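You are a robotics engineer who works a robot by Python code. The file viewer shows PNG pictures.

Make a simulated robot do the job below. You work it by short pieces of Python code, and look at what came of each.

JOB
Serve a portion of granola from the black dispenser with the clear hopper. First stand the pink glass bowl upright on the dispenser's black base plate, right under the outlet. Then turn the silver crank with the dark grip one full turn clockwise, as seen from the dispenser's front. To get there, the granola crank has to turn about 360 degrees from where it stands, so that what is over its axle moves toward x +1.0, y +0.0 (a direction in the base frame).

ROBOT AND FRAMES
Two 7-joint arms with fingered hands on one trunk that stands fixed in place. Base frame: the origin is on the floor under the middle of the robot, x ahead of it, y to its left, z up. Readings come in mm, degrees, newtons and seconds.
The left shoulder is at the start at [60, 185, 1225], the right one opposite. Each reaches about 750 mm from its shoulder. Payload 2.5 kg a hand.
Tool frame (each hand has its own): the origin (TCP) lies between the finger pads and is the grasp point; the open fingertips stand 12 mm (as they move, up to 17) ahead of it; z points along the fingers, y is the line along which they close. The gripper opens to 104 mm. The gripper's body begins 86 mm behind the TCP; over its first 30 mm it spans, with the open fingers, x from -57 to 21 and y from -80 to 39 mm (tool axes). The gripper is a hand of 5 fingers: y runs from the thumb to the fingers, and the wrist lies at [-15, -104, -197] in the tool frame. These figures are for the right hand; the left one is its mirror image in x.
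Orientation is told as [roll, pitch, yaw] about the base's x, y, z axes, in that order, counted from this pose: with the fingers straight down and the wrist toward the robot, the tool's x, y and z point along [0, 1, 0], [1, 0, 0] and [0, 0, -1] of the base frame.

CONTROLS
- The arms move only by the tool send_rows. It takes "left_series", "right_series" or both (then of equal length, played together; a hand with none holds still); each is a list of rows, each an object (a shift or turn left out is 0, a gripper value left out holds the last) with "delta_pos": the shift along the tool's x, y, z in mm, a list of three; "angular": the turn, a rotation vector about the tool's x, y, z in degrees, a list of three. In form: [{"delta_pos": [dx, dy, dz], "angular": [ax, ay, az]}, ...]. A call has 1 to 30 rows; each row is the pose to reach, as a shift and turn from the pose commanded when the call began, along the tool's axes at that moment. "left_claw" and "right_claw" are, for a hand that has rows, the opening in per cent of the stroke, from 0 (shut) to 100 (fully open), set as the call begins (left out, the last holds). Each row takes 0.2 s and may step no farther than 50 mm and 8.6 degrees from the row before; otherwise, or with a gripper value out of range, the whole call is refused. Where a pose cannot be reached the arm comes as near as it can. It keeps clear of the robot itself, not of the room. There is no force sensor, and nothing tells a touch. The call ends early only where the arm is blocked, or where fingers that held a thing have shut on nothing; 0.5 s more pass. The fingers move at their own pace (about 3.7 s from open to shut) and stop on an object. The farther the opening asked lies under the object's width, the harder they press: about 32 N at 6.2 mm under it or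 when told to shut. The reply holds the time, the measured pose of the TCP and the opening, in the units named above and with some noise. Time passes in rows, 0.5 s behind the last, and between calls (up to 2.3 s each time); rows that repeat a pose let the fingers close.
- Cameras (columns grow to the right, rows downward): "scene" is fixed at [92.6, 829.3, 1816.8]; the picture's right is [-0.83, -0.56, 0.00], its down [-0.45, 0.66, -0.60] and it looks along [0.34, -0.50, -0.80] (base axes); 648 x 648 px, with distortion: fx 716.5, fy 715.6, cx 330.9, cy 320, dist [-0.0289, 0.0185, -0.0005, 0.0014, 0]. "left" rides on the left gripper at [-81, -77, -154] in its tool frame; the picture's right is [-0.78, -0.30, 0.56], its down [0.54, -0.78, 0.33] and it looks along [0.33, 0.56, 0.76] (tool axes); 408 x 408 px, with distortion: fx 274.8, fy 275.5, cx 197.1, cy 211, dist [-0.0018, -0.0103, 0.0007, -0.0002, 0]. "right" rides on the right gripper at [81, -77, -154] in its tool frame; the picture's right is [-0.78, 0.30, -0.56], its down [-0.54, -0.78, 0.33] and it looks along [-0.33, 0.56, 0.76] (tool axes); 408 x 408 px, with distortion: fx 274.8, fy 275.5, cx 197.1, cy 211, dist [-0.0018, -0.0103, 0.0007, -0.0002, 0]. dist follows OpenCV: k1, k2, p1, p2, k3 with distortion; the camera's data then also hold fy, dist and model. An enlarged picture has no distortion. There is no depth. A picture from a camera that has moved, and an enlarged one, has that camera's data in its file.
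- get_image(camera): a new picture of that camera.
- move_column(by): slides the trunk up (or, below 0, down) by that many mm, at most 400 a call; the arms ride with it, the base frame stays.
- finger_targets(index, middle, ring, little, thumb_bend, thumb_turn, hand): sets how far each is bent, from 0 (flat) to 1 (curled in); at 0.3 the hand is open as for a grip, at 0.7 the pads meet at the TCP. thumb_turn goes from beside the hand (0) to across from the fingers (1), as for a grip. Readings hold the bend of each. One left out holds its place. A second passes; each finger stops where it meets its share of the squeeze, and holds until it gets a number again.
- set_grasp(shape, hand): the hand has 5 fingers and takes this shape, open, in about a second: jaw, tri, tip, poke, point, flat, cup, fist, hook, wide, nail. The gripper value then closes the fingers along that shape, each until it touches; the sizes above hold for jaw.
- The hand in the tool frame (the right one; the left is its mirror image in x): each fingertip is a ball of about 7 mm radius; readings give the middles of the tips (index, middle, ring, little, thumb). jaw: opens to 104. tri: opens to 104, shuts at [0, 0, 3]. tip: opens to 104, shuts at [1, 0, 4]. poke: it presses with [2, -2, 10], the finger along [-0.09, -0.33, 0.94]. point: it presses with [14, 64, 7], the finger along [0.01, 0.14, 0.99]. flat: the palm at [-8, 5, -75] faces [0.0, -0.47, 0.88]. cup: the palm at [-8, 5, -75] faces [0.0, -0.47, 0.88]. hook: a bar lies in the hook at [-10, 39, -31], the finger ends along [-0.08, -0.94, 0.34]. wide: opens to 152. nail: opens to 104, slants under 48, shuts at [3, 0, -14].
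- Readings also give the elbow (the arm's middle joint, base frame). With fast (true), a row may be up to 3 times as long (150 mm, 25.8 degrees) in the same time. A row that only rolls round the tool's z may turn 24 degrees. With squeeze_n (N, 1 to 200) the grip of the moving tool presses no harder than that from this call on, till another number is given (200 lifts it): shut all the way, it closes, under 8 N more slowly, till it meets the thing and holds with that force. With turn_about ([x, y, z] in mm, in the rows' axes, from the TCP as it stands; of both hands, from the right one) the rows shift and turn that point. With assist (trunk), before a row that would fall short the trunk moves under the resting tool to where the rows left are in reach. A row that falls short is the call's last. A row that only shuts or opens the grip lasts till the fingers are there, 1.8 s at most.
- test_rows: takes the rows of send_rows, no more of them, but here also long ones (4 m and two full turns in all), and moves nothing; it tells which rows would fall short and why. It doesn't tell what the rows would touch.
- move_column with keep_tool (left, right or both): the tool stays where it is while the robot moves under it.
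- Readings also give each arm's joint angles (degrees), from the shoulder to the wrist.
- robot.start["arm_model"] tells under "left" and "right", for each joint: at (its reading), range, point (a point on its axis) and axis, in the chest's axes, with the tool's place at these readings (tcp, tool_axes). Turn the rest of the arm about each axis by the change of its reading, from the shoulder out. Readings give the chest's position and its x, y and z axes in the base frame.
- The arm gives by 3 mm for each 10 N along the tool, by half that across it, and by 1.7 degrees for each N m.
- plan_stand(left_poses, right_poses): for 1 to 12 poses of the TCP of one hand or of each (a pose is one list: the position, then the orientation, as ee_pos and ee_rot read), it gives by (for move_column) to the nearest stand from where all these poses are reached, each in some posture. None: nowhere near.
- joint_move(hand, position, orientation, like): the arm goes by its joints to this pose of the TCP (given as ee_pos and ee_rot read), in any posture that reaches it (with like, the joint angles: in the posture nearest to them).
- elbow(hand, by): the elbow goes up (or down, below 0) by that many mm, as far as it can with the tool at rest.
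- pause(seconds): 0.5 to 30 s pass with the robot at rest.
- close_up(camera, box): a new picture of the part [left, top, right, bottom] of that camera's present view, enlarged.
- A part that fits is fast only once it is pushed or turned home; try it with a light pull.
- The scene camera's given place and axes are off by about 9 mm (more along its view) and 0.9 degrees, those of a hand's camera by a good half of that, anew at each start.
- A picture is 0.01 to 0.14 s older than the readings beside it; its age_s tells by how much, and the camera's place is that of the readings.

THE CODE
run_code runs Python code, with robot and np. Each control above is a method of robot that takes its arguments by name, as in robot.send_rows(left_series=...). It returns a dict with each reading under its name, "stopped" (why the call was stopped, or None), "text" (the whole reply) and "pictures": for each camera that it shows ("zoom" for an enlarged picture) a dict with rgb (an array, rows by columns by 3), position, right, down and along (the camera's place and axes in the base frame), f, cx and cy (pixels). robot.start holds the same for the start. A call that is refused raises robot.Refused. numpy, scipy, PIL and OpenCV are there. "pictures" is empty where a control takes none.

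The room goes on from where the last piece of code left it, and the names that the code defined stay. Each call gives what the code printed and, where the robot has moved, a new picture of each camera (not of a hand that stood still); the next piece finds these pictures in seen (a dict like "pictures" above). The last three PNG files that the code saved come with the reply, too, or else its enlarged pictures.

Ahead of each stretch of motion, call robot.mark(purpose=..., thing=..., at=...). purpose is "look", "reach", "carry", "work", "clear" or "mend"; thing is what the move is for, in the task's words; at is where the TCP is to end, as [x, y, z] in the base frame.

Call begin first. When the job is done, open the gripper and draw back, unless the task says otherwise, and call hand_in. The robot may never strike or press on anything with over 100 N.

Request:
begin()

```text
The code runs in /workdir/runs/start0.
time: 0.0
left_ee_pos: [275.7, 337.3, 1169.2]
left_ee_rot: [-0.1, 0.0, 0.1]
left_opening: 103.6
left_shape: jaw
left_bend: [0.3, 0.3, 0.3, 0.3, 0.3, 0.97]
left_fingertips: [[-5.8, 58.2, 3.1], [10.8, 58.7, 3.7], [27.9, 59.6, -0.5], [43.6, 57.3, -18.3], [-0.4, -58.3, 2.1]]
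left_joint angles: [69.1, 124.1, -38.0, 133.8, 110.6, -70.1, 20.2]
left_elbow: [-66.9, 414.9, 1293.0]
right_ee_pos: [405.4, 20.4, 1197.5]
right_ee_rot: [0.1, 0.1, 0.0]
right_opening: 104.0
right_shape: jaw
right_bend: [0.3, 0.3, 0.3, 0.3, 0.3, 0.97]
right_fingertips: [[6.8, 58.2, 3.2], [-10.9, 58.4, 4.2], [-28.0, 59.5, -0.3], [-42.4, 57.4, -19.0], [-0.3, -58.8, 2.0]]
right_joint angles: [121.8, 18.4, -85.9, 106.5, -94.1, 93.6, -92.3]
right_elbow: [284.1, -254.7, 1362.9]
trunk travel left (down, up): [-780.0, 70.0]
chest position: [3.2, 2.3, 1225.1]
chest axes: [[1.0, 0.0, -0.0021], [0.0, 1.0, -0.0017], [0.0021, 0.0017, 1.0]]
at 0 s; pictures: scene, right, left
```

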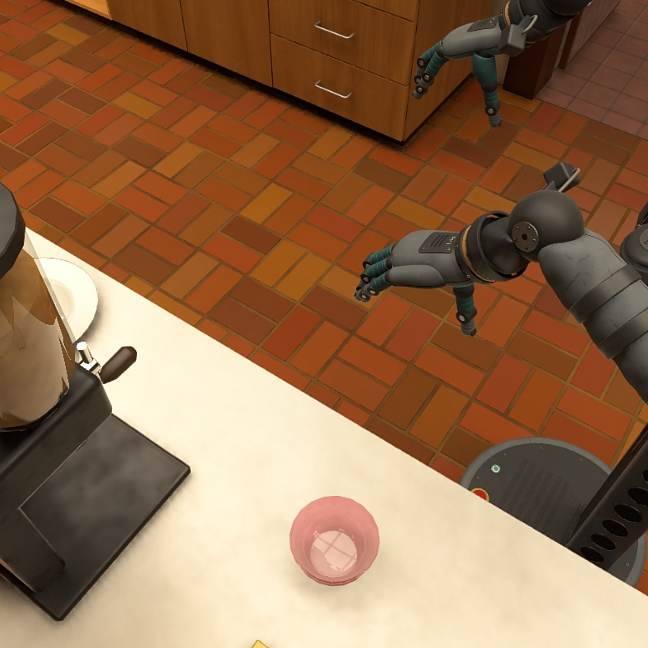

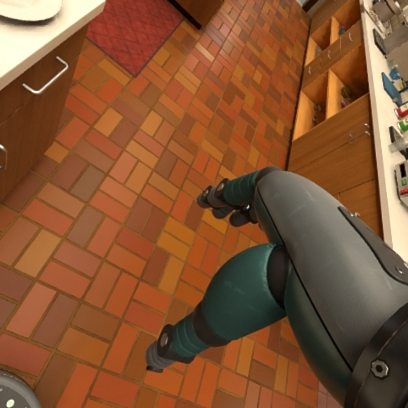

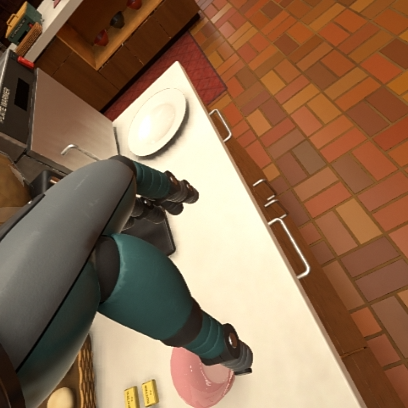

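```python
import json
s=robot.start
for k,v in s.items():
    if k not in('pictures','text'): print(k, v)
for c,p in s['pictures'].items():
    print(c,{k:v for k,v in p.items() if k!='rgb'})
from PIL import Image
r=robot.close_up(camera='scene',box=[0,250,220,470]); z1=r['pictures']['zoom']
print({k:v for k,v in z1.items() if k!='rgb'}, z1['rgb'].shape)
r=robot.close_up(camera='scene',box=[0,400,248,648]); z2=r['pictures']['zoom']
r=robot.close_up(camera='scene',box=[270,475,400,605]); z3=r['pictures']['zoom']
```

```text
stopped None
time 0.0
left_ee_pos [275.7, 337.3, 1169.2]
left_ee_rot [-0.1, 0.0, 0.1]
left_opening 103.6
left_shape jaw
left_bend [0.3, 0.3, 0.3, 0.3, 0.3, 0.97]
left_fingertips [[-5.8, 58.2, 3.1], [10.8, 58.7, 3.7], [27.9, 59.6, -0.5], [43.6, 57.3, -18.3], [-0.4, -58.3, 2.1]]
left_joint angles [69.1, 124.1, -38.0, 133.8, 110.6, -70.1, 20.2]
left_elbow [-66.9, 414.9, 1293.0]
right_ee_pos [405.4, 20.4, 1197.5]
right_ee_rot [0.1, 0.1, 0.0]
right_opening 104.0
right_shape jaw
right_bend [0.3, 0.3, 0.3, 0.3, 0.3, 0.97]
right_fingertips [[6.8, 58.2, 3.2], [-10.9, 58.4, 4.2], [-28.0, 59.5, -0.3], [-42.4, 57.4, -19.0], [-0.3, -58.8, 2.0]]
right_joint angles [121.8, 18.4, -85.9, 106.5, -94.1, 93.6, -92.3]
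right_elbow [284.1, -254.7, 1362.9]
trunk travel left (down, up) [-780.0, 70.0]
chest position [3.2, 2.3, 1225.1]
chest axes [[1.0, 0.0, -0.0021], [0.0, 1.0, -0.0017], [0.0021, 0.0017, 1.0]]
arm_model {'left': {'at': [69.12, 124.12, -38.02, 133.81, 110.65, -70.14, 20.21], 'range': [[-66.0, 170.0], [-23.0, 147.0], [-147.0, 147.0], [2.0, 144.0], [-164.0, 164.0], [-115.0, 115.0], [-172.0, 172.0]], 'point': [[57.4, 122.7, 0.3], [57.4, 182.9, 0.4], [14.9, 249.9, 16.6], [-69.1, 413.2, 65.6], [7.9, 403.5, 97.6], [165.5, 347.2, 143.3], [198.8, 347.4, 99.5]], 'axis': [[0.0, -1.0, -0.0017], [0.3543, -0.0016, 0.9351], [0.5246, -0.8275, -0.2002], [0.3916, 0.4433, -0.8063], [-0.9087, 0.3242, -0.2631], [-0.2736, -0.9383, -0.2115], [-0.6054, -0.0029, 0.7959]], 'slides': [False, False, False, False, False, False, False], 'tcp': [270.8, 332.9, -53.5], 'tool_axes': [[-0.0015, 1.0, 0.0025], [1.0, 0.0015, 0.0045], [0.0045, 0.0025, -1.0]]}, 'right': {'at': [121.84, 18.45, -85.93, 106.48, -94.07, 93.62, -92.26], 'range': [[-66.0, 170.0], [-23.0, 147.0], [-147.0, 147.0], [2.0, 144.0], [-164.0, 164.0], [-115.0, 115.0], [-172.0, 172.0]], 'point': [[57.4, -126.9, -0.1], [57.4, -187.1, -0.2], [122.6, -212.8, 40.4], [279.3, -253.8, 139.8], [295.4, -173.2, 157.0], [294.1, -0.3, 170.4], [327.3, -0.2, 126.6]], 'axis': [[0.0, -1.0, -0.0017], [0.5294, 0.0015, -0.8484], [0.8048, -0.3173, 0.5017], [-0.5471, -0.0688, 0.8342], [-0.0077, 0.997, 0.0772], [-0.7961, 0.0407, -0.6039], [0.6044, 0.0031, -0.7966]], 'slides': [False, False, False, False, False, False, False], 'tcp': [399.1, 15.4, -26.4], 'tool_axes': [[-0.0008, 1.0, 0.0032], [1.0, 0.0008, 0.0033], [0.0033, 0.0032, -1.0]]}}
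scene {'position': array([  92.6,  829.3, 1816.8]), 'right': array([-0.83  , -0.5577,  0.    ]), 'down': array([-0.4458,  0.6635, -0.6009]), 'along': array([ 0.3351, -0.4987, -0.7993]), 'f': 716.5, 'cx': 330.9, 'cy': 320.0, 'fy': 715.6, 'dist': array([-0.0289,  0.0185, -0.0005,  0.0014,  0.    ]), 'model': 'radial', 'age_s': 0.026}
right {'position': array([ 328.1,   99.7, 1350.5]), 'right': array([ 0.2975, -0.7752,  0.5573]), 'down': array([-0.7763, -0.5362, -0.3313]), 'along': array([ 0.5557, -0.3342, -0.7613]), 'f': 274.8, 'cx': 197.1, 'cy': 211.0, 'fy': 275.5, 'dist': array([-0.0018, -0.0103,  0.0007, -0.0002,  0.    ]), 'model': 'radial', 'age_s': 0.039}
left {'position': array([ 200.9,  254.4, 1322.6]), 'right': array([-0.2944, -0.7765, -0.5571]), 'down': array([-0.7772,  0.5338, -0.3332]), 'along': array([ 0.5561,  0.3349, -0.7607]), 'f': 274.8, 'cx': 197.1, 'cy': 211.0, 'fy': 275.5, 'dist': array([-0.0018, -0.0103,  0.0007, -0.0002,  0.    ]), 'model': 'radial', 'age_s': 0.035}
{'position': array([  92.6,  829.3, 1816.8]), 'right': array([-0.83  , -0.5577,  0.    ]), 'down': array([-0.4458,  0.6635, -0.6009]), 'along': array([ 0.3351, -0.4987, -0.7993]), 'f': 2085.1, 'cx': 971.2, 'cy': 206.0, 'age_s': 0.026} (648, 648, 3)
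at 0 s; pictures: 002_zoom.png, 003_zoom.png, 004_zoom.png
```

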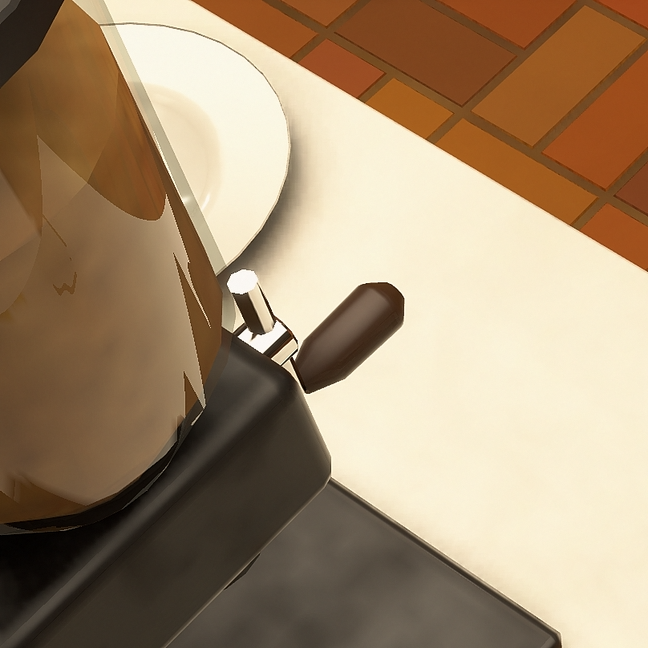

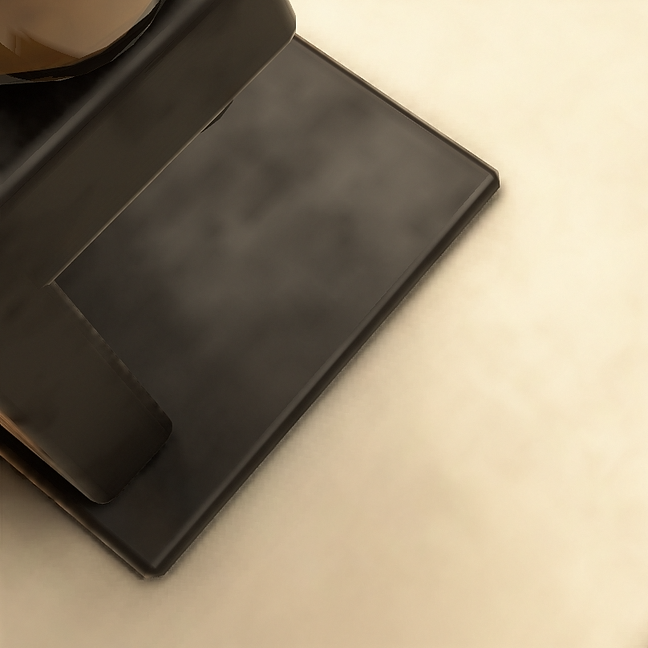

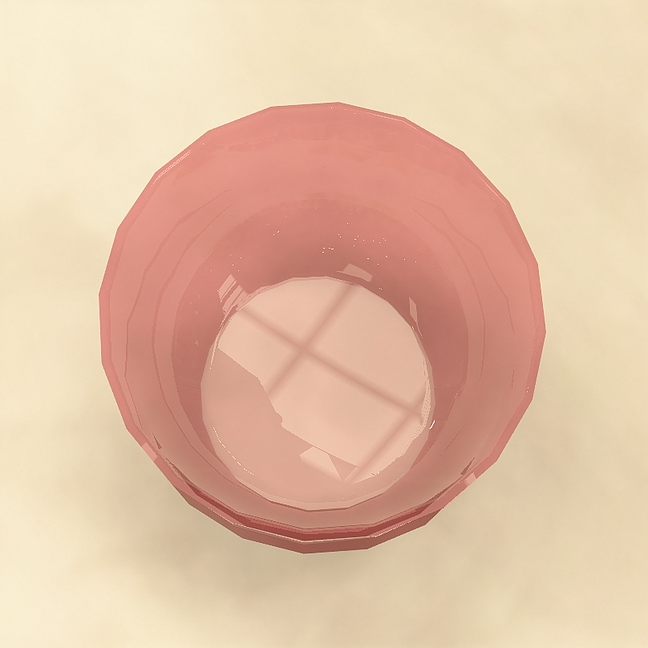

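```python
import cv2
from scipy.spatial.transform import Rotation as Rot
from scipy.optimize import least_squares
def camK(p):
    K=np.array([[p['f'],0,p['cx']],[0,p.get('fy',p['f']),p['cy']],[0,0,1.]])
    d=np.array(p.get('dist',np.zeros(5)),float)
    return K,d
def ray(p,uv):
    K,d=camK(p)
    n=cv2.undistortPoints(np.array([[uv]],float),K,d)[0,0]
    v=n[0]*np.array(p['right'])+n[1]*np.array(p['down'])+np.array(p['along'])
    return np.array(p['position'],float),v/np.linalg.norm(v)
def proj(p,X):
    X=np.atleast_2d(np.array(X,float))-p['position']
    c=np.stack([X@p['right'],X@p['down'],X@p['along']],1)
    K,d=camK(p)
    uv,_=cv2.projectPoints(c,np.zeros(3),np.zeros(3),K,d)
    return uv[:,0,:]
def onz(p,uv,z):
    o,v=ray(p,uv); return o+v*(z-o[2])/v[2]
def tri(*obs):
    A=np.zeros((3,3));b=np.zeros(3);R=[]
    for p,uv in obs:
        o,v=ray(p,uv);M=np.eye(3)-np.outer(v,v);A+=M;b+=M@o;R.append((o,M))
    X=np.linalg.solve(A,b)
    return X,[round(float(np.linalg.norm(M@(X-o))),1) for o,M in R]
np.set_printoptions(precision=2,suppress=True,linewidth=150)
S0=s['pictures']['scene'];L0=s['pictures']['left'];R0=s['pictures']['right']
zl1=robot.close_up(camera='left',box=[110,288,250,408])['pictures']['zoom']
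zl2=robot.close_up(camera='left',box=[90,160,210,280])['pictures']['zoom']
zl3=robot.close_up(camera='left',box=[0,50,200,250])['pictures']['zoom']
print(zl1['rgb'].shape)
```

```text
(408, 408, 3)
at 0 s; pictures: 005_zoom.png, 006_zoom.png, 007_zoom.png
```

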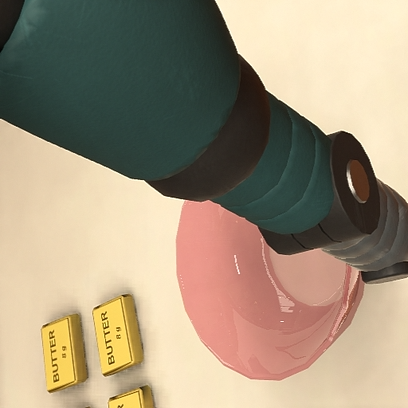

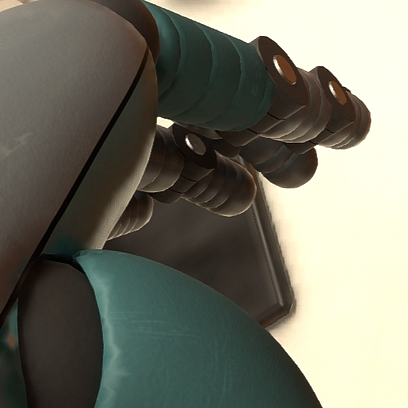

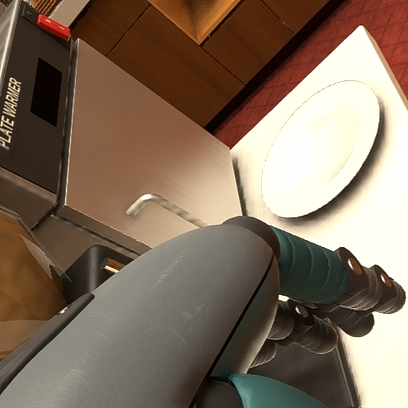

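```python
print('plate corner',tri((z2,(498,176)),(zl2,(294,307))))
# counter edge
for z in (800,830,860,900):
    print(z,[onz(S0,u,z) for u in [(27,227),(330,403),(647,594)]],[onz(L0,u,z) for u in [(178,62),(362,407)]], onz(R0,(104,3),z))
    print('   butter',onz(S0,(258,640),z),onz(zl1,(131,294),z),onz(zl1,(93,308),z))
    print('   plate',onz(z2,(498,176),z),onz(z2,(152,574),z),onz(z2,(296,37),z),onz(z2,(0,450),z))
    print('   dish', onz(z1,(290,145),z))
zz=robot.close_up(camera='scene',box=[220,588,280,648])
zz2=robot.close_up(camera='right',box=[0,0,130,130])
```

```text
plate corner (array([518.39, 562.14, 821.99]), [10.8, 10.8])
800 [array([1147.47,  339.46,  800.  ]), array([425.38, 336.73, 800.  ]), array([-109.74,  345.85,  800.  ])] [array([1164.51,  350.47,  800.  ]), array([130.72, 351.13, 800.  ])] [1150.69  365.96  800.  ]
   butter [301.43 693.5  800.  ] [276.   718.68 800.  ] [278.04 758.1  800.  ]
   plate [539.63 553.06 800.  ] [542.04 826.36 800.  ] [706.86 551.64 800.  ] [658.76 827.6  800.  ]
   dish [898.14 392.37 800.  ]
830 [array([1116.35,  353.91,  830.  ]), array([415.57, 351.26, 830.  ]), array([-103.77,  360.11,  830.  ])] [array([1109.2 ,  344.96,  830.  ]), array([134.75, 345.58, 830.  ])] [1105.86  351.45  830.  ]
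   butter [295.27 697.51 830.  ] [271.69 692.02 830.  ] [273.61 729.19 830.  ]
   plate [526.44 561.21 830.  ] [528.78 826.45 830.  ] [688.74 559.83 830.  ] [642.05 827.65 830.  ]
   dish [874.37 405.27 830.  ]
860 [array([1085.23,  368.36,  860.  ]), array([405.75, 365.8 , 860.  ]), array([-97.8 , 374.38, 860.  ])] [array([1053.88,  339.44,  860.  ]), array([138.78, 340.02, 860.  ])] [1061.03  336.94  860.  ]
   butter [289.11 701.52 860.  ] [267.38 665.37 860.  ] [269.19 700.27 860.  ]
   plate [513.25 569.36 860.  ] [515.52 826.54 860.  ] [670.62 568.03 860.  ] [625.35 827.7  860.  ]
   dish [850.61 418.16 860.  ]
900 [array([1043.73,  387.63,  900.  ]), array([392.66, 385.17, 900.  ]), array([-89.84, 393.39, 900.  ])] [array([980.12, 332.09, 900.  ]), array([144.15, 332.62, 900.  ])] [1001.26  317.59  900.  ]
   butter [280.89 706.86 900.  ] [261.63 629.84 900.  ] [263.28 661.72 900.  ]
   plate [495.67 580.23 900.  ] [497.84 826.65 900.  ] [646.45 578.95 900.  ] [603.08 827.77 900.  ]
   dish [818.92 435.34 900.  ]
at 0 s; pictures: 008_zoom.png, 009_zoom.png
```

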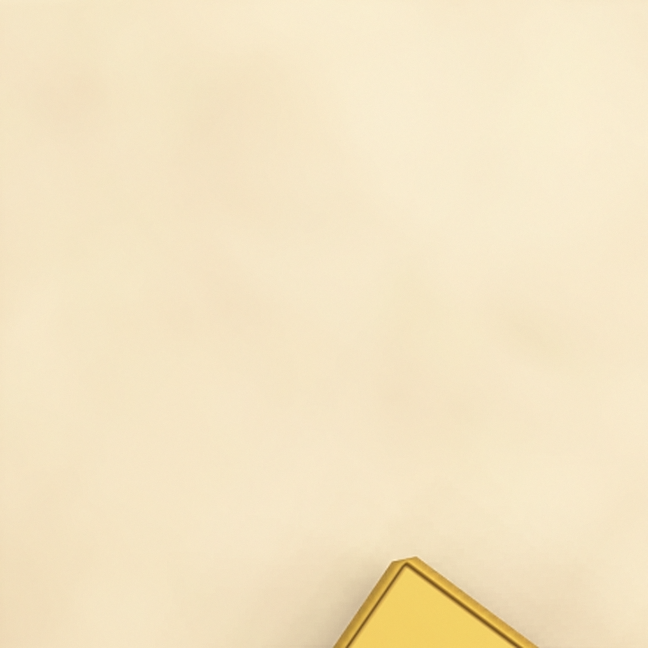

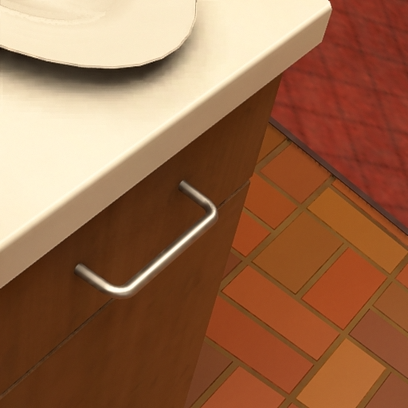

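```python
R_ref=np.array([[0,1,0],[1,0,0],[0,0,-1.]]).T
def rpy2R(r): return Rot.from_euler('xyz',r,degrees=True).as_matrix()@R_ref
def R2rpy(R): return Rot.from_matrix(R@R_ref.T).as_euler('xyz',degrees=True)
def tips(r,h='left'):
    return np.array(r[h+'_ee_pos'])+np.array(r[h+'_fingertips'])@rpy2R(r[h+'_ee_rot']).T
def draw(p,pts,name=None,rad=None,col=(0,255,0),scale=1,img=None):
    im=img if img is not None else cv2.resize(np.ascontiguousarray(p['rgb']),None,fx=scale,fy=scale,interpolation=cv2.INTER_CUBIC)
    pts=np.atleast_2d(pts)
    for X,uv in zip(pts,proj(p,pts)):
        d=(X-p['position'])@p['along']
        if d<=0: continue
        rr=1 if rad is None else int(rad*p['f']/d*scale)
        cv2.circle(im,(int(round((uv[0]+.5)*scale-.5)),int(round((uv[1]+.5)*scale-.5))),rr,col,1)
    if name: Image.fromarray(im).save(name)
    return im
za=robot.close_up(camera='scene',box=[345,220,495,370])['pictures']['zoom']
zb=robot.close_up(camera='scene',box=[400,20,520,140])['pictures']['zoom']
draw(za,tips(s),'a.png',7);draw(zb,tips(s,'right'),'b.png',7);draw(L0,tips(s),'c.png',7,scale=2)
print(proj(za,tips(s)),proj(zb,tips(s,'right')))
```

```text
[[220.61 261.62]
 [187.75 301.1 ]
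 [153.03 330.75]
 [132.9  330.92]
 [594.41 462.38]] [[154.59 400.42]
 [185.69 370.23]
 [214.67 322.98]
 [255.79 238.44]
 [566.82 536.3 ]]
at 0 s; pictures: a.png, b.png, c.png
```

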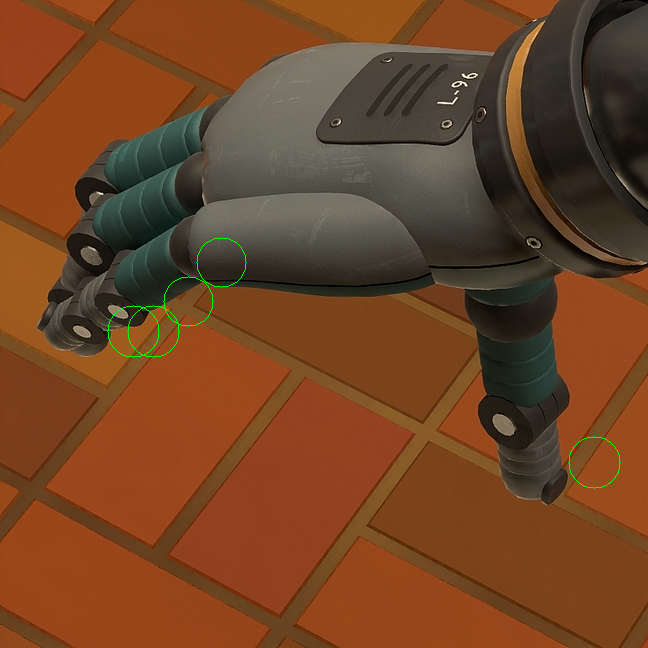

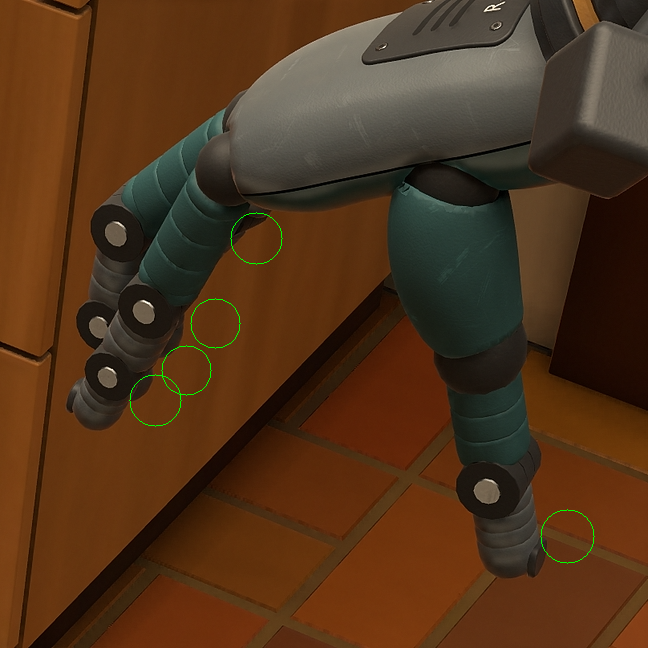

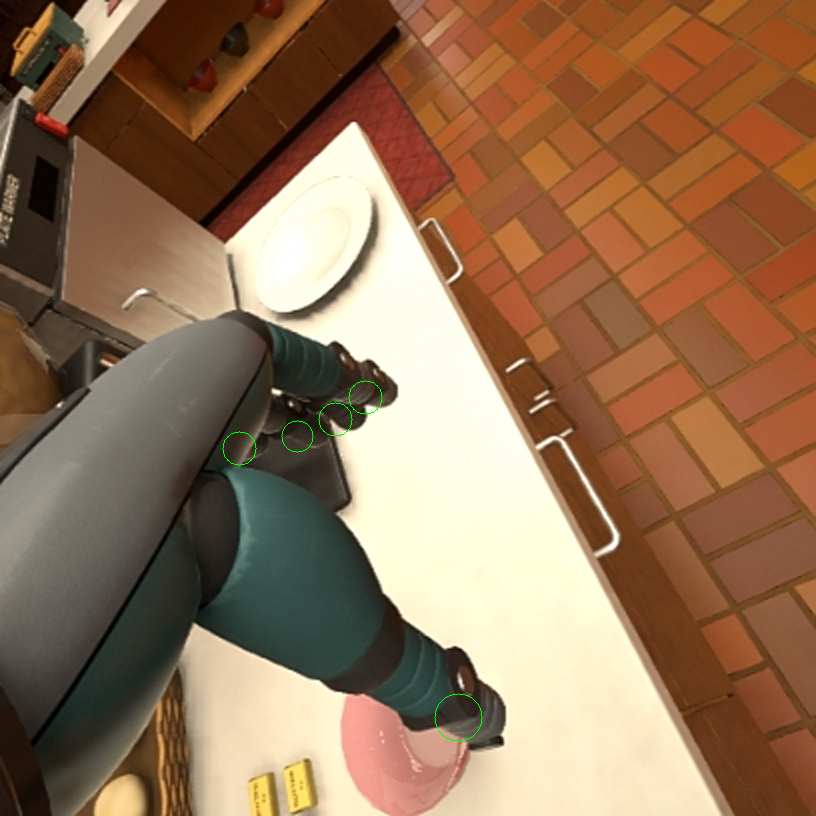

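```python
def cu(cam,c,half):
    W=648 if cam=='scene' else 408
    l=int(min(max(c[0]-half,0),W-2*half));t=int(min(max(c[1]-half,0),W-2*half))
    return robot.close_up(camera=cam,box=[l,t,l+2*half,t+2*half])['pictures']['zoom']
def grid(im,step=50):
    im=im.copy()
    for x in range(0,im.shape[1],step):
        for y in range(0,im.shape[0],step):
            cv2.drawMarker(im,(x,y),(0,255,255),cv2.MARKER_CROSS,5,1)
        cv2.putText(im,str(x),(x+2,10),0,.35,(0,255,255),1)
    for y in range(step,im.shape[0],step): cv2.putText(im,str(y),(2,y-2),0,.35,(0,255,255),1)
    return im
def gam(im,g=.7): return (255*(im/255.)**g).astype(np.uint8)
cl1=cu('left',(170,200),40);cl2=cu('left',(235,355),40);cr1=cu('right',(228,205),40);cr2=cu('right',(160,355),40)
Image.fromarray(np.vstack([np.hstack([grid(gam(cl1['rgb'])),grid(gam(cl2['rgb']))]),np.hstack([grid(gam(cr1['rgb'])),grid(gam(cr2['rgb']))])])).save('a.png')
cs1=cu('scene',(372,285),25);cs2=cu('scene',(467,322),25)
Image.fromarray(np.hstack([grid(gam(cs1['rgb'])),grid(gam(cs2['rgb']))])).save('b.png')
def warp(p,z,x0,x1,y0,y1,res):
    xs=np.arange(x0,x1,res);ys=np.arange(y1,y0,-res)
    X,Y=np.meshgrid(xs,ys);P=np.stack([X.ravel(),Y.ravel(),np.full(X.size,z)],1).astype(float)
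    uv=proj(p,P).reshape(X.shape+(2,)).astype(np.float32)
    D=P-p['position'];c=(D@p['along'])/np.linalg.norm(D,axis=1)
    uv[(c<.6).reshape(X.shape)]=-10
    return cv2.remap(p['rgb'],uv[...,0],uv[...,1],cv2.INTER_LINEAR)
W=[warp(p,0,0,2200,-1700,400,5) for p in (S0,L0,R0)]
Image.fromarray(np.hstack(W)).save('c.png')
print(proj(cl1,tips(s)),proj(cl2,tips(s))[4],proj(cr1,tips(s,'right')),proj(cr2,tips(s,'right'))[4])
```

```text
[[ 265.84  195.88]
 [ 189.03  251.87]
 [  93.61  295.4 ]
 [ -54.64  324.4 ]
 [ 503.07 1010.3 ]] [170.88 220.09] [[ 106.39  141.45]
 [ 186.64  204.41]
 [ 283.51  246.73]
 [ 430.    267.62]
 [-126.87  955.09]] [220.19 191.49]
at 0 s; pictures: a.png, b.png, c.png
```

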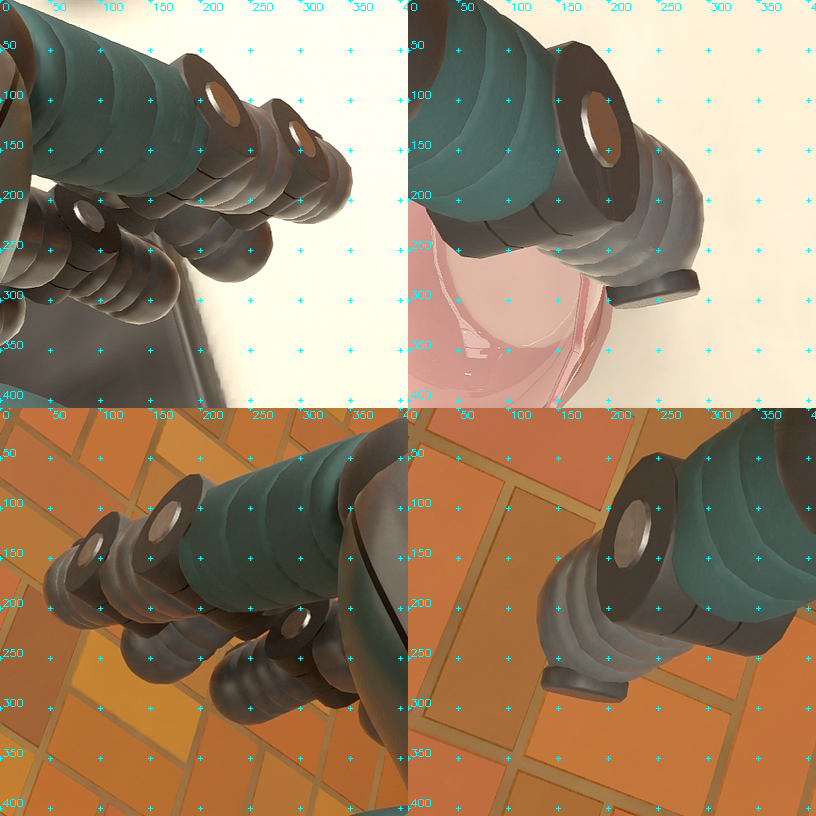

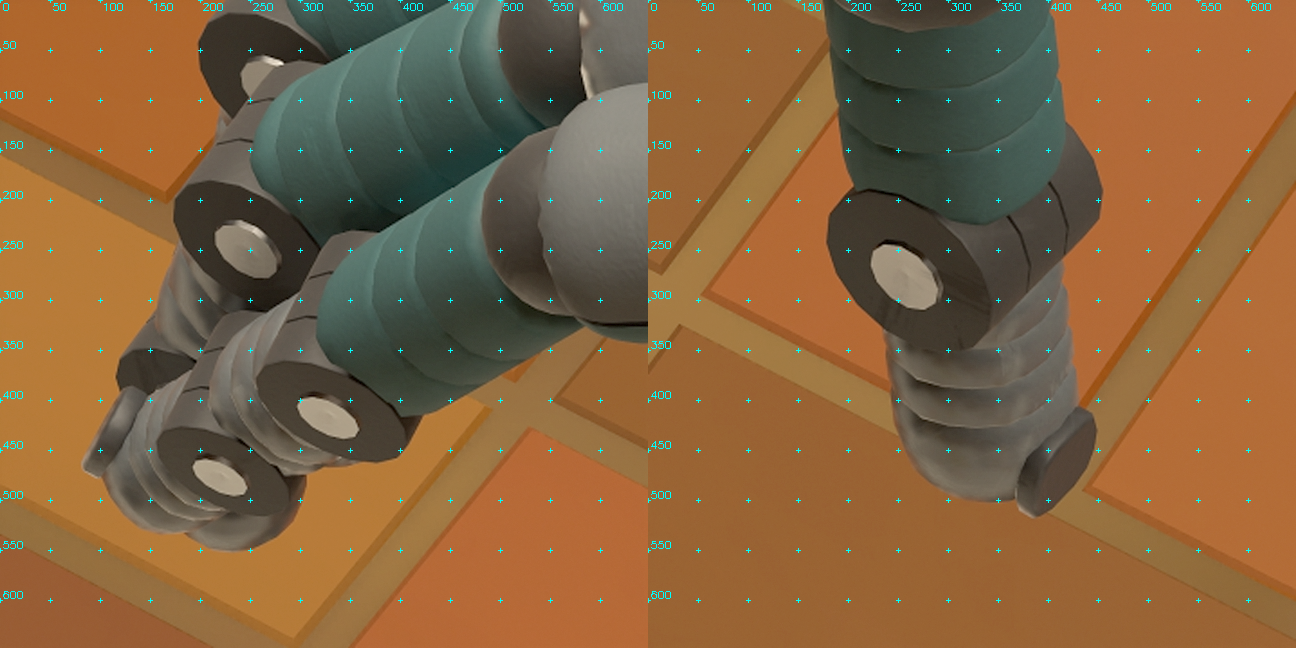

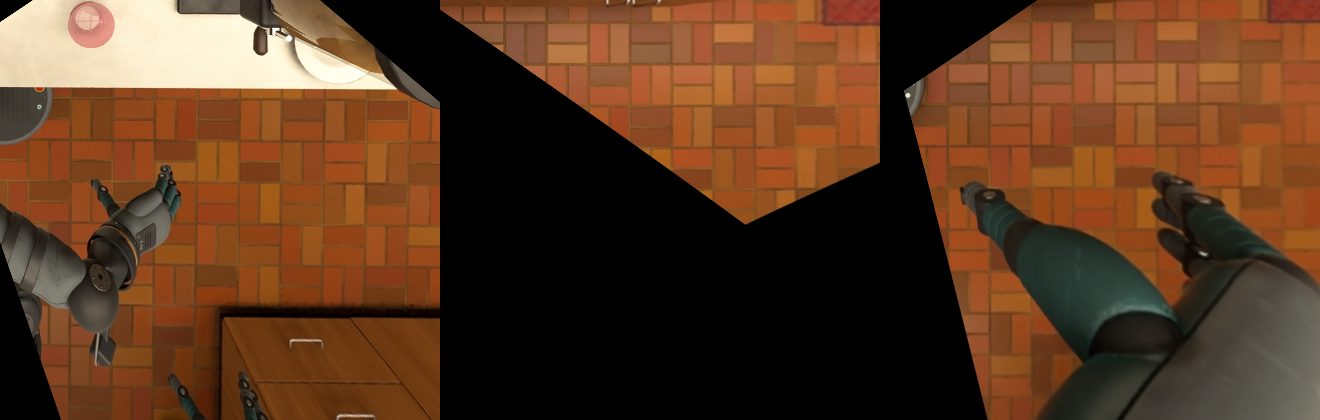

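```python
def floor_matches(pa,pb,x0=0,x1=2200,y0=-1700,y1=400,res=4,half=28,sr=22,thr=.8):
    A=cv2.cvtColor(warp(pa,0,x0,x1,y0,y1,res),cv2.COLOR_RGB2LAB).astype(np.float32);B=cv2.cvtColor(warp(pb,0,x0,x1,y0,y1,res),cv2.COLOR_RGB2LAB).astype(np.float32)
    def fl(I): return (I[...,1]>133)&(I[...,2]>140)&(I[...,0]<190)&(I[...,0]>50)
    ma,mb=fl(A),fl(B)
    A=A-cv2.GaussianBlur(A,(0,0),10);B=B-cv2.GaussianBlur(B,(0,0),10)
    out=[]
    for j in range(half+sr,A.shape[0]-half-sr,30):
        for i in range(half+sr,A.shape[1]-half-sr,30):
            if ma[j-half-5:j+half+5,i-half-5:i+half+5].mean()<.97 or mb[j-half-10:j+half+10,i-half-10:i+half+10].mean()<.97: continue
            m=cv2.matchTemplate(B[j-half-sr:j+half+sr,i-half-sr:i+half+sr],A[j-half:j+half,i-half:i+half],cv2.TM_CCOEFF_NORMED)
            _,v,_,(u,w)=cv2.minMaxLoc(m)
            if v<thr or u in(0,2*sr) or w in(0,2*sr): continue
            du=.5*(m[w,u-1]-m[w,u+1])/(m[w,u-1]-2*v+m[w,u+1]);dw=.5*(m[w-1,u]-m[w+1,u])/(m[w-1,u]-2*v+m[w+1,u])
            Xa=[x0+i*res,y1-j*res,0];Xb=[x0+(i+u+du-sr)*res,y1-(j+w+dw-sr)*res,0]
            out.append((proj(pa,Xa)[0],proj(pb,Xb)[0],v,np.array(Xb)-Xa))
    return out
mSL=floor_matches(S0,L0,thr=.7);mSR=floor_matches(S0,R0,thr=.7);mLR=floor_matches(L0,R0,thr=.7)
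print(len(mSL),len(mSR),len(mLR))
def corr(p,c):
    # c: 3 shift in cam axes (mm), 3 rotvec in cam axes (deg)
    M=np.stack([p['right'],p['down'],p['along']],1)
    U,_,Vt=np.linalg.svd(M);M=U@Vt
    M2=M@Rot.from_rotvec(np.radians(c[3:])).as_matrix()
    q=dict(p);q['position']=p['position']+M@c[:3];q['right'],q['down'],q['along']=M2.T
    return q
tl=tips(s);tr=tips(s,'right')
known=[('scene',cs2,(335,412),tl[4]),('scene',cs1,(183,450),tl[3]),('scene',cs1,(232,468),tl[2]),('scene',zb,(507,549),tr[4]),('scene',zb,(98,405),tr[0]),
('left',cl1,(311,182),tl[0]),('left',cl1,(230,240),tl[1]),('left',cl1,(138,282),tl[2]),('left',cl2,(233,215),tl[4]),
('right',cr1,(86,179),tr[0]),('right',cr1,(163,234),tr[1]),('right',cr1,(251,275),tr[2]),('right',cr2,(192,212),tr[4])]
zr=zz2['pictures']['zoom'];zs=zz['pictures']['zoom']
pairs=[[('scene',z2,(496,174)),('left',zl2,(292,306))],[('left',zl3,(361,26)),('right',zr,(330,5))]]
IDX={'scene':0,'left':1,'right':2}
def raydist(p,uv,X):
    o,v=ray(p,uv);d=X-o;return d-v*(d@v)
def resid(x,verbose=False):
    C={k:x[6*i:6*i+6] for k,i in IDX.items()}
    r=[C['scene']/[5,5,8,.55,.55,.55],C['left']/[3,3,4,.33,.33,.33],C['right']/[3,3,4,.33,.33,.33]]
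    for k,p,uv,X in known:
        e=raydist(corr(p,C[k]),uv,X);r.append(e/(1.2 if k=='scene' else .7))
        if verbose: print(k,e)
    for (ka,pa,kb,pb,m) in FM:
        qa,qb=corr(pa,C[ka]),corr(pb,C[kb])
        e=np.array([(onz(qa,a,0)-onz(qb,b,0))[:2] for a,b,_,_ in m]);r.append(e.ravel()/5)
        if verbose: print(ka,kb,e.std(0),e.mean(0))
    for pr in pairs:
        ob=[(corr(p,C[k]),uv) for k,p,uv in pr];X,_=tri(*ob)
        for p,uv in ob: r.append(raydist(p,uv,X)/1.5)
        if verbose: print(X,_)
    return np.concatenate(r)
FM=[('scene',S0,'left',L0,mSL),('scene',S0,'right',R0,mSR),('left',L0,'right',R0,mLR)]
sol=least_squares(resid,np.zeros(18),loss='soft_l1',diff_step=None,x_scale=1.0,jac='3-point')
print(sol.x.reshape(3,6));resid(sol.x,True)
CAL={k:sol.x[6*i:6*i+6] for k,i in IDX.items()}
cS=lambda p:corr(p,CAL['scene']);cL=lambda p:corr(p,CAL['left']);cR=lambda p:corr(p,CAL['right'])
print('butter',tri((cS(zs),(406,566)),(cL(zl1),(121,298))))
for z in (810,820,830,840):
    print(z,[onz(cS(S0),u,z) for u in [(27,227),(330,403),(647,594)]],[onz(cL(L0),u,z) for u in [(178,62),(362,407)]])
```

```text
9 22 46
[[10.2   6.15  6.11  0.37  0.55 -0.8 ]
 [-5.63  2.31  2.3   0.12 -0.38 -0.18]
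 [ 4.24 -5.72 -6.25 -0.16 -0.18 -0.05]]
scene [ 0.5  -0.41  0.42]
scene [-0.    1.31 -0.94]
scene [-0.5  -0.25 -0.02]
scene [ 0.08 -0.33  0.46]
scene [-0.03 -0.01 -0.  ]
left [-0.12  0.07 -0.07]
left [-0.06 -0.3  -0.22]
left [-0.12  0.42  0.18]
left [-0.01  0.08  0.04]
right [ 0.24  0.7  -0.12]
right [-0.31  0.01 -0.26]
right [-0.05 -0.78  0.48]
right [ 0.48 -0.03  0.06]
scene left [0.96 0.49] [0.59 0.38]
scene right [0.93 0.75] [-0.56 -0.03]
left right [0.63 0.38] [0.04 0.08]
[495.35 554.09 853.24] [1.6, 1.6]
[1116.72  357.38  839.2 ] [0.1, 0.1]
butter (array([270.38, 685.97, 858.23]), [0.4, 0.4])
810 [array([1108.71,  336.57,  810.  ]), array([404.33, 326.71, 810.  ]), array([-124.09,  330.42,  810.  ])] [array([1162.8 ,  361.07,  810.  ]), array([135.98, 356.98, 810.  ])]
820 [array([1098.44,  341.46,  820.  ]), array([401.12, 331.69, 820.  ]), array([-122.01,  335.37,  820.  ])] [array([1144.08,  359.11,  820.  ]), array([137.27, 355.11, 820.  ])]
830 [array([1088.17,  346.35,  830.  ]), array([397.9 , 336.68, 830.  ]), array([-119.93,  340.32,  830.  ])] [array([1125.36,  357.16,  830.  ]), array([138.56, 353.23, 830.  ])]
840 [array([1077.9 ,  351.24,  840.  ]), array([394.69, 341.67, 840.  ]), array([-117.85,  345.27,  840.  ])] [array([1106.64,  355.2 ,  840.  ]), array([139.84, 351.36, 840.  ])]
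at 0 s; pictures: none, as the robot has not moved
```

```python
rimS=[(272,106),(338,102),(404,117),(463,151),(510,202),(538,263),(546,332),(532,400),(498,461),(439,513),(373,536),(303,540),(235,525),(174,486),(125,425),(102,361),(99,293),(117,228),(156,171),(209,130)]
rimL=[(184,202),(176,238),(177,275),(185,311),(202,342),(224,366),(251,379),(280,380),(307,367),(330,345)]
def circ_res(x,obs):
    return np.concatenate([[np.linalg.norm(onz(p,u,x[2])[:2]-x[:2])-x[3] for u in us] for p,us in obs])
f=least_squares(circ_res,[270,560,900,55],args=([(cS(z3),rimS),(cL(zl1),rimL)],));print('rim',f.x,f.fun)
botS=[(325,277),(250,297),(210,350),(202,395),(220,455),(270,498),(320,508),(380,490),(420,445),(432,395),(415,335),(375,292)]
for z in (850,855,860):
    g=least_squares(lambda x:circ_res(np.array([x[0],x[1],z,x[2]]),[(cS(z3),botS)]),[270,560,30]);print('bot',z,g.x)
for z in (855,860):
    print('plate',[onz(cS(z2),u,z) for u in [(496,174),(152,570),(296,37),(0,447)]])
    print('column foot',[onz(cS(z2),u,z) for u in [(170,440),(105,503)]])
za1=cu('scene',(104,365),40);za2=cu('scene',(70,450),70);za3=robot.close_up(camera='scene',box=[0,170,290,460])['pictures']['zoom']
Image.fromarray(grid(gam(za1['rgb']))).save('a.png');Image.fromarray(grid(gam(za2['rgb'],.5))).save('b.png');Image.fromarray(grid(gam(za3['rgb'],.6))).save('c.png')
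```

```text
rim [255.44 538.4  907.68  58.19] [-0.06 -0.07  0.12  0.28  0.44  0.45  0.41  0.41  0.69  0.97  0.25  0.05  0.42  0.06 -0.14 -0.3  -0.2  -0.05 -0.12 -0.18  0.23  0.26 -0.1   0.35
 -0.32 -0.17 -0.62 -0.88 -1.44 -0.72]
bot 850 [255.22 538.62  31.6 ]
bot 855 [254.32 540.12  31.43]
bot 860 [253.43 541.61  31.27]
plate [array([496.3, 554.1, 855. ]), array([495.28, 809.27, 855.  ]), array([650.41, 554.32, 855.  ]), array([603.45, 811.3 , 855.  ])]
column foot [array([535.3 , 760.19, 855.  ]), array([538.54, 800.3 , 855.  ])]
plate [array([494.13, 555.52, 860.  ]), array([493.12, 809.35, 860.  ]), array([647.43, 555.73, 860.  ]), array([600.72, 811.37, 860.  ])]
column foot [array([532.93, 760.52, 860.  ]), array([536.15, 800.43, 860.  ])]
at 0 s; pictures: a.png, b.png, c.png
```

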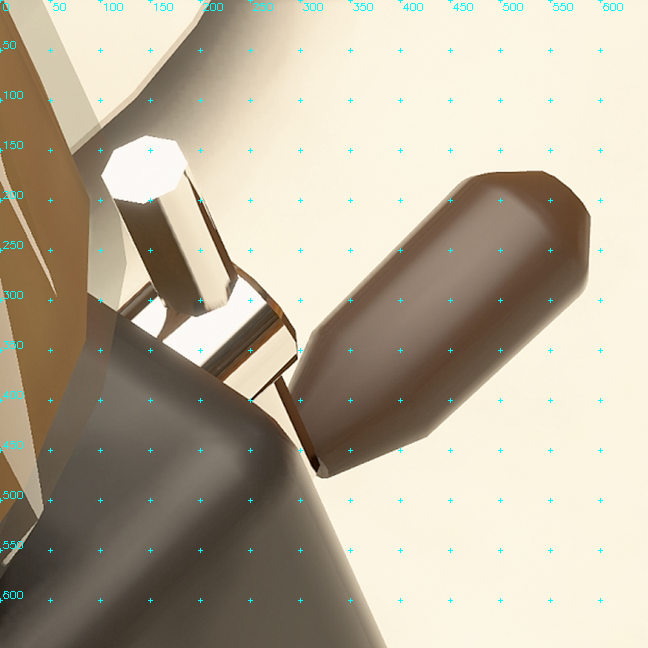

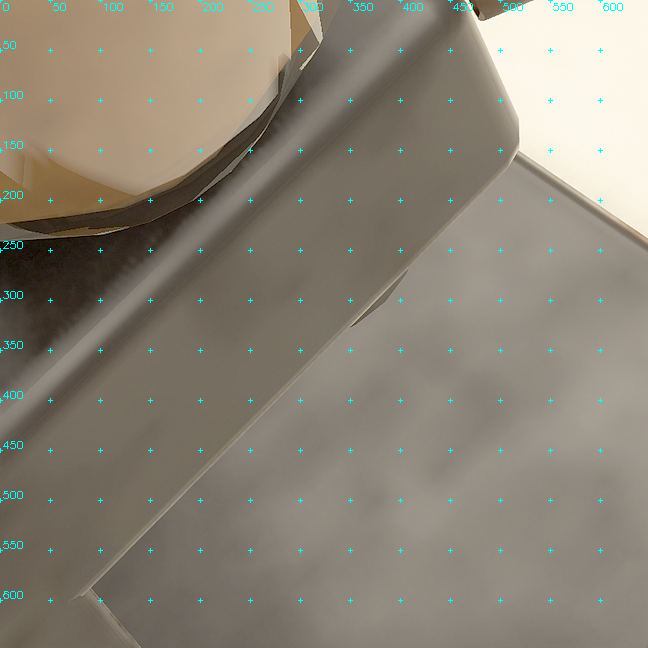

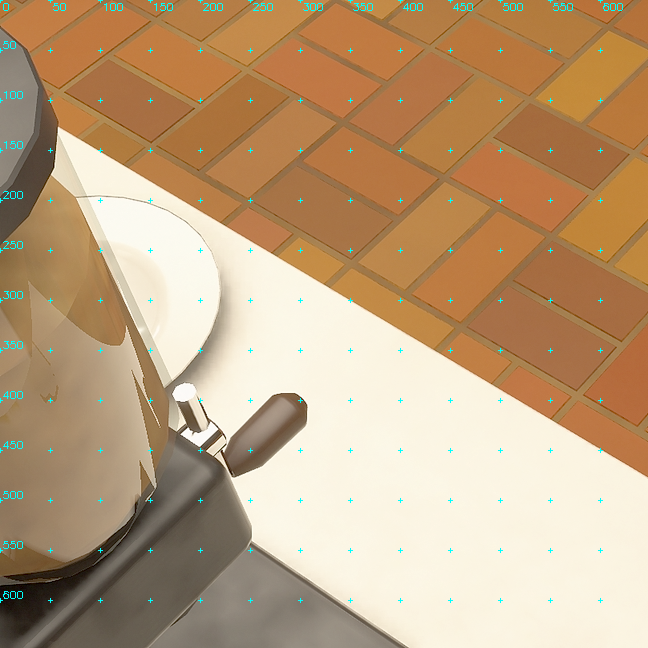

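```python
def onx(p,uv,x):
    o,v=ray(p,uv); return o+v*(x-o[0])/v[0]
def ony(p,uv,y):
    o,v=ray(p,uv); return o+v*(y-o[1])/v[1]
for x in (528,533):
    print('head',[onx(cS(za2),u,x) for u in [(90,588),(510,163),(519,135),(0,425),(440,10)]])
for x in (570,580,590):
    print(x,'rod top',onx(cS(za1),(146,169),x),'rod at hub',onx(cS(za1),(198,283),x),'hub',onx(cS(za1),(220,330),x),'grip root',onx(cS(za1),(310,430),x),'grip tip',onx(cS(za1),(555,205),x),'outlet',onx(cS(za2),(385,305),x-22))
zl4=cu('left',(45,185),30);zl5=cu('left',(160,225),35)
Image.fromarray(np.hstack([grid(gam(zl4['rgb'],.6)),grid(gam(zl5['rgb'],.6))])).save('a.png')
AM=s['arm_model']
def fk(q,h='left',full=False):
    m=AM[h];R=np.eye(3);t=np.zeros(3);pts=[]
    for i in range(7):
        p=np.array(m['point'][i]);a=np.array(m['axis'][i]);a=a/np.linalg.norm(a)
        pts.append(R@p+t)
        Ri=cv2.Rodrigues(a*np.radians(q[i]-m['at'][i]))[0]
        t=t+R@(p-Ri@p);R=R@Ri
    P=R@np.array(m['tcp'])+t;Rt=R@np.array(m['tool_axes']).T
    return (P,Rt,np.array(pts)) if full else (P,Rt)
P,Rt,pts=fk(s['left_joint angles'],full=True)
print(np.linalg.norm(np.diff(pts,axis=0),axis=1),(pts-P)@Rt)
print(fk([0,0,0,0,0,0,0],full=True))
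```

```text
head [array([ 528.  ,  755.14, 1060.88]), array([ 528.  ,  615.61, 1062.32]), array([ 528.  ,  610.22, 1069.05]), array([ 528.  ,  747.96, 1137.48]), array([ 528.  ,  615.49, 1136.14])]
head [array([ 533.  ,  754.36, 1052.48]), array([ 533.  ,  613.26, 1053.93]), array([ 533.  ,  607.81, 1060.73]), array([ 533.  ,  747.1 , 1129.93]), array([ 533.  ,  613.14, 1128.59])]
570 rod top [ 570.    591.68 1143.51] rod at hub [ 570.    591.64 1114.84] hub [ 570.    591.54 1102.45] grip root [ 570.    585.03 1066.99] grip tip [ 570.    532.61 1065.04] outlet [ 548.    654.26 1022.65]
580 rod top [ 580.    586.89 1129.85] rod at hub [ 580.    586.85 1100.59] hub [ 580.    586.75 1087.94] grip root [ 580.    580.11 1051.75] grip tip [ 580.    526.61 1049.77] outlet [ 558.    650.59 1005.74]
590 rod top [ 590.    582.1  1116.19] rod at hub [ 590.    582.06 1086.34] hub [ 590.    581.96 1073.44] grip root [ 590.    575.19 1036.52] grip tip [ 590.    520.61 1034.49] outlet [568.   646.93 988.83]
[ 60.2   80.98 190.06  83.95 173.48  55.02] [[-209.87 -213.62  -55.52]
 [-149.66 -213.54  -55.43]
 [ -82.55 -255.85  -71.65]
 [  81.04 -339.32 -120.6 ]
 [  71.33 -262.16 -152.21]
 [  14.95 -104.39 -197.24]
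 [  14.99  -71.29 -153.29]]
(array([  23.86,  169.17, -745.04]), array([[ 0. ,  0.8, -0.6],
       [ 1. ,  0. ,  0. ],
       [ 0. , -0.6, -0.8]]), array([[  57.4 ,  122.7 ,    0.3 ],
       [  57.4 ,  182.9 ,    0.4 ],
       [  57.56,  183.06,  -80.58],
       [  78.04,  183.4 , -269.53],
       [  58.23,  183.49, -351.11],
       [  58.69,  183.75, -524.59],
       [  58.8 ,  183.87, -579.61]]))
at 0 s; pictures: a.png
```

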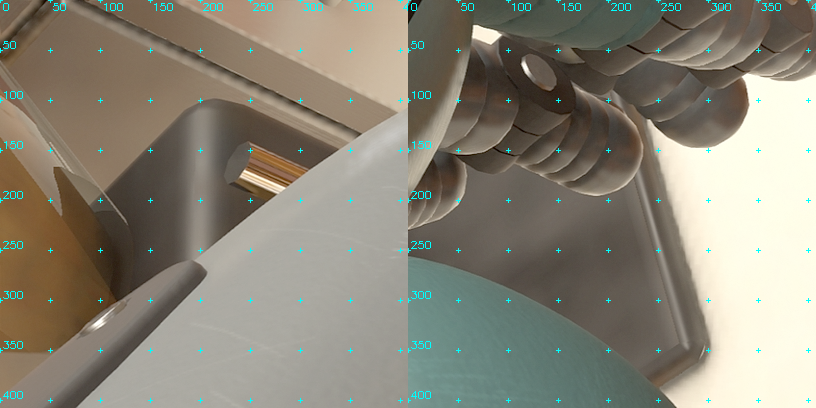

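```python
print('rod top',tri((cS(za1),(146,169)),(cL(zl4),(238,165))))
pairs=[[('scene',z2,(496,174)),('left',zl2,(292,306))],[('left',zl3,(361,26)),('right',zr,(330,5))],[('scene',za1,(146,169)),('left',zl4,(238,165))],[('scene',zs,(406,566)),('left',zl1,(121,298))]]
print('far top corner',[ony(cL(zl4),(207,100),y) for y in (605,610,615)])
print('plate far corner?',[onz(cL(zl5),u,858) for u in [(213,92),(295,340)]])
print(robot.plan_stand(left_poses=[[580,550,1050,0,-45,45],[620,550,1090,0,-45,45],[580,550,1130,0,-45,45]]))
```

```text
rod top (array([ 580.74,  586.59, 1127.83]), [0.7, 0.7])
far top corner [array([ 620.71,  605.  , 1125.42]), array([ 626.8 ,  610.  , 1122.55]), array([ 632.88,  615.  , 1119.67])]
plate far corner? [array([622.19, 555.61, 858.  ]), array([494.56, 550.36, 858.  ])]
{'stopped': None, 'text': 'by: -100.0', 'by': -100.0, 'pictures': {}}
at 0 s; pictures: scene
```

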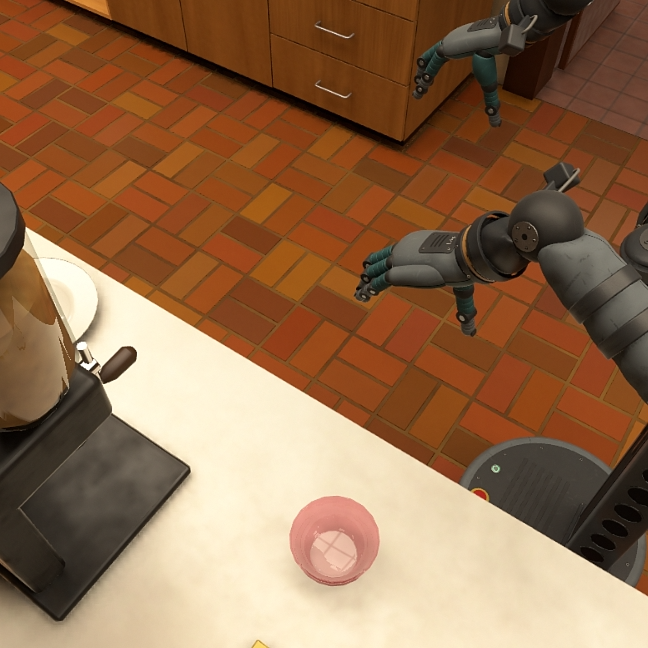

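```python
B0=np.array([255.4,538.5]);ZC=848.;ZRIM=907.5
# lower ring of the bowl: vertices share azimuths with rim vertices
for a,b in [((373,536),(370,549)),((303,540),(302,552)),((235,525),(240,537)),((174,486),(185,503))]:
    A=onz(cS(z3),a,ZRIM);d=(A[:2]-B0)/np.linalg.norm(A[:2]-B0)
    print([(z,round(float(np.linalg.norm(onz(cS(z3),b,z)[:2]-B0)),1),round(float(np.cross(np.r_[d,0],np.r_[onz(cS(z3),b,z)[:2]-B0,0])[2]),1)) for z in (905,895,885,875)])
def Rb(az,tilt): return rpy2R([0,-tilt,az])
def bowl_tcp(c,zrim,az,tilt,depth=21,rw=52.,side=9):
    u=np.array([np.cos(np.radians(az)),np.sin(np.radians(az)),0]);R=Rb(az,tilt)
    pin=np.r_[c,zrim-depth]-u*np.sqrt(rw**2-side**2)-R[:,0]*side
    return pin-R[:,2]*3,R
Pg,Rg=bowl_tcp(B0,ZRIM,50,20);Pp,Rp=bowl_tcp([581,653],ZRIM+11,40,20)
print(Pg,Rg,Pp)
poses=[list(Pg)+list(R2rpy(Rg)),list(Pp)+list(R2rpy(Rp))]+[[581+41*np.sin(a),553,1090-41*np.cos(a),90,0,0] for a in np.radians([0,90,180,270])]+[[581,490,1049,90,0,0]]
print(robot.plan_stand(left_poses=[[float(v) for v in p] for p in poses]))
for p in poses:
    w=np.array(p[:3])+rpy2R(p[3:])@[15,-104,-197];print(w,[round(float(np.linalg.norm(w-[60,185,z]))) for z in (1225,1175,1125,1075)])
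Image.fromarray(cv2.createCLAHE(4,(4,4)).apply(z3['rgb'][...,1])).save('a.png')
```

```text
[(905, 60.5, -1.2), (895, 57.6, -0.2), (885, 54.7, 0.8), (875, 51.9, 1.8)]
[(905, 60.3, -0.0), (895, 57.3, -0.1), (885, 54.2, -0.2), (875, 51.2, -0.3)]
[(905, 60.0, 2.0), (895, 57.2, 0.8), (885, 54.3, -0.3), (875, 51.5, -1.5)]
[(905, 59.1, 4.4), (895, 56.7, 2.2), (885, 54.3, 0.1), (875, 52.0, -2.1)]
[228.71 492.7  889.32] [[-0.77  0.6   0.22]
 [ 0.64  0.72  0.26]
 [ 0.    0.34 -0.94]] [546.77 612.53 900.32]
{'stopped': None, 'text': 'by: -100.0', 'by': -100.0, 'pictures': {}}
[ 111.1   375.86 1038.87] [271, 240, 216, 201]
[ 410.65  517.89 1049.87] [514, 499, 489, 484]
[ 477.  356. 1064.] [479, 464, 455, 451]
[ 518.  356. 1105.] [503, 494, 489, 490]
[ 477.  356. 1146.] [458, 452, 451, 456]
[ 436.  356. 1105.] [430, 419, 414, 414]
[ 477.  293. 1064.] [460, 445, 435, 431]
at 0 s; pictures: scene, a.png
```

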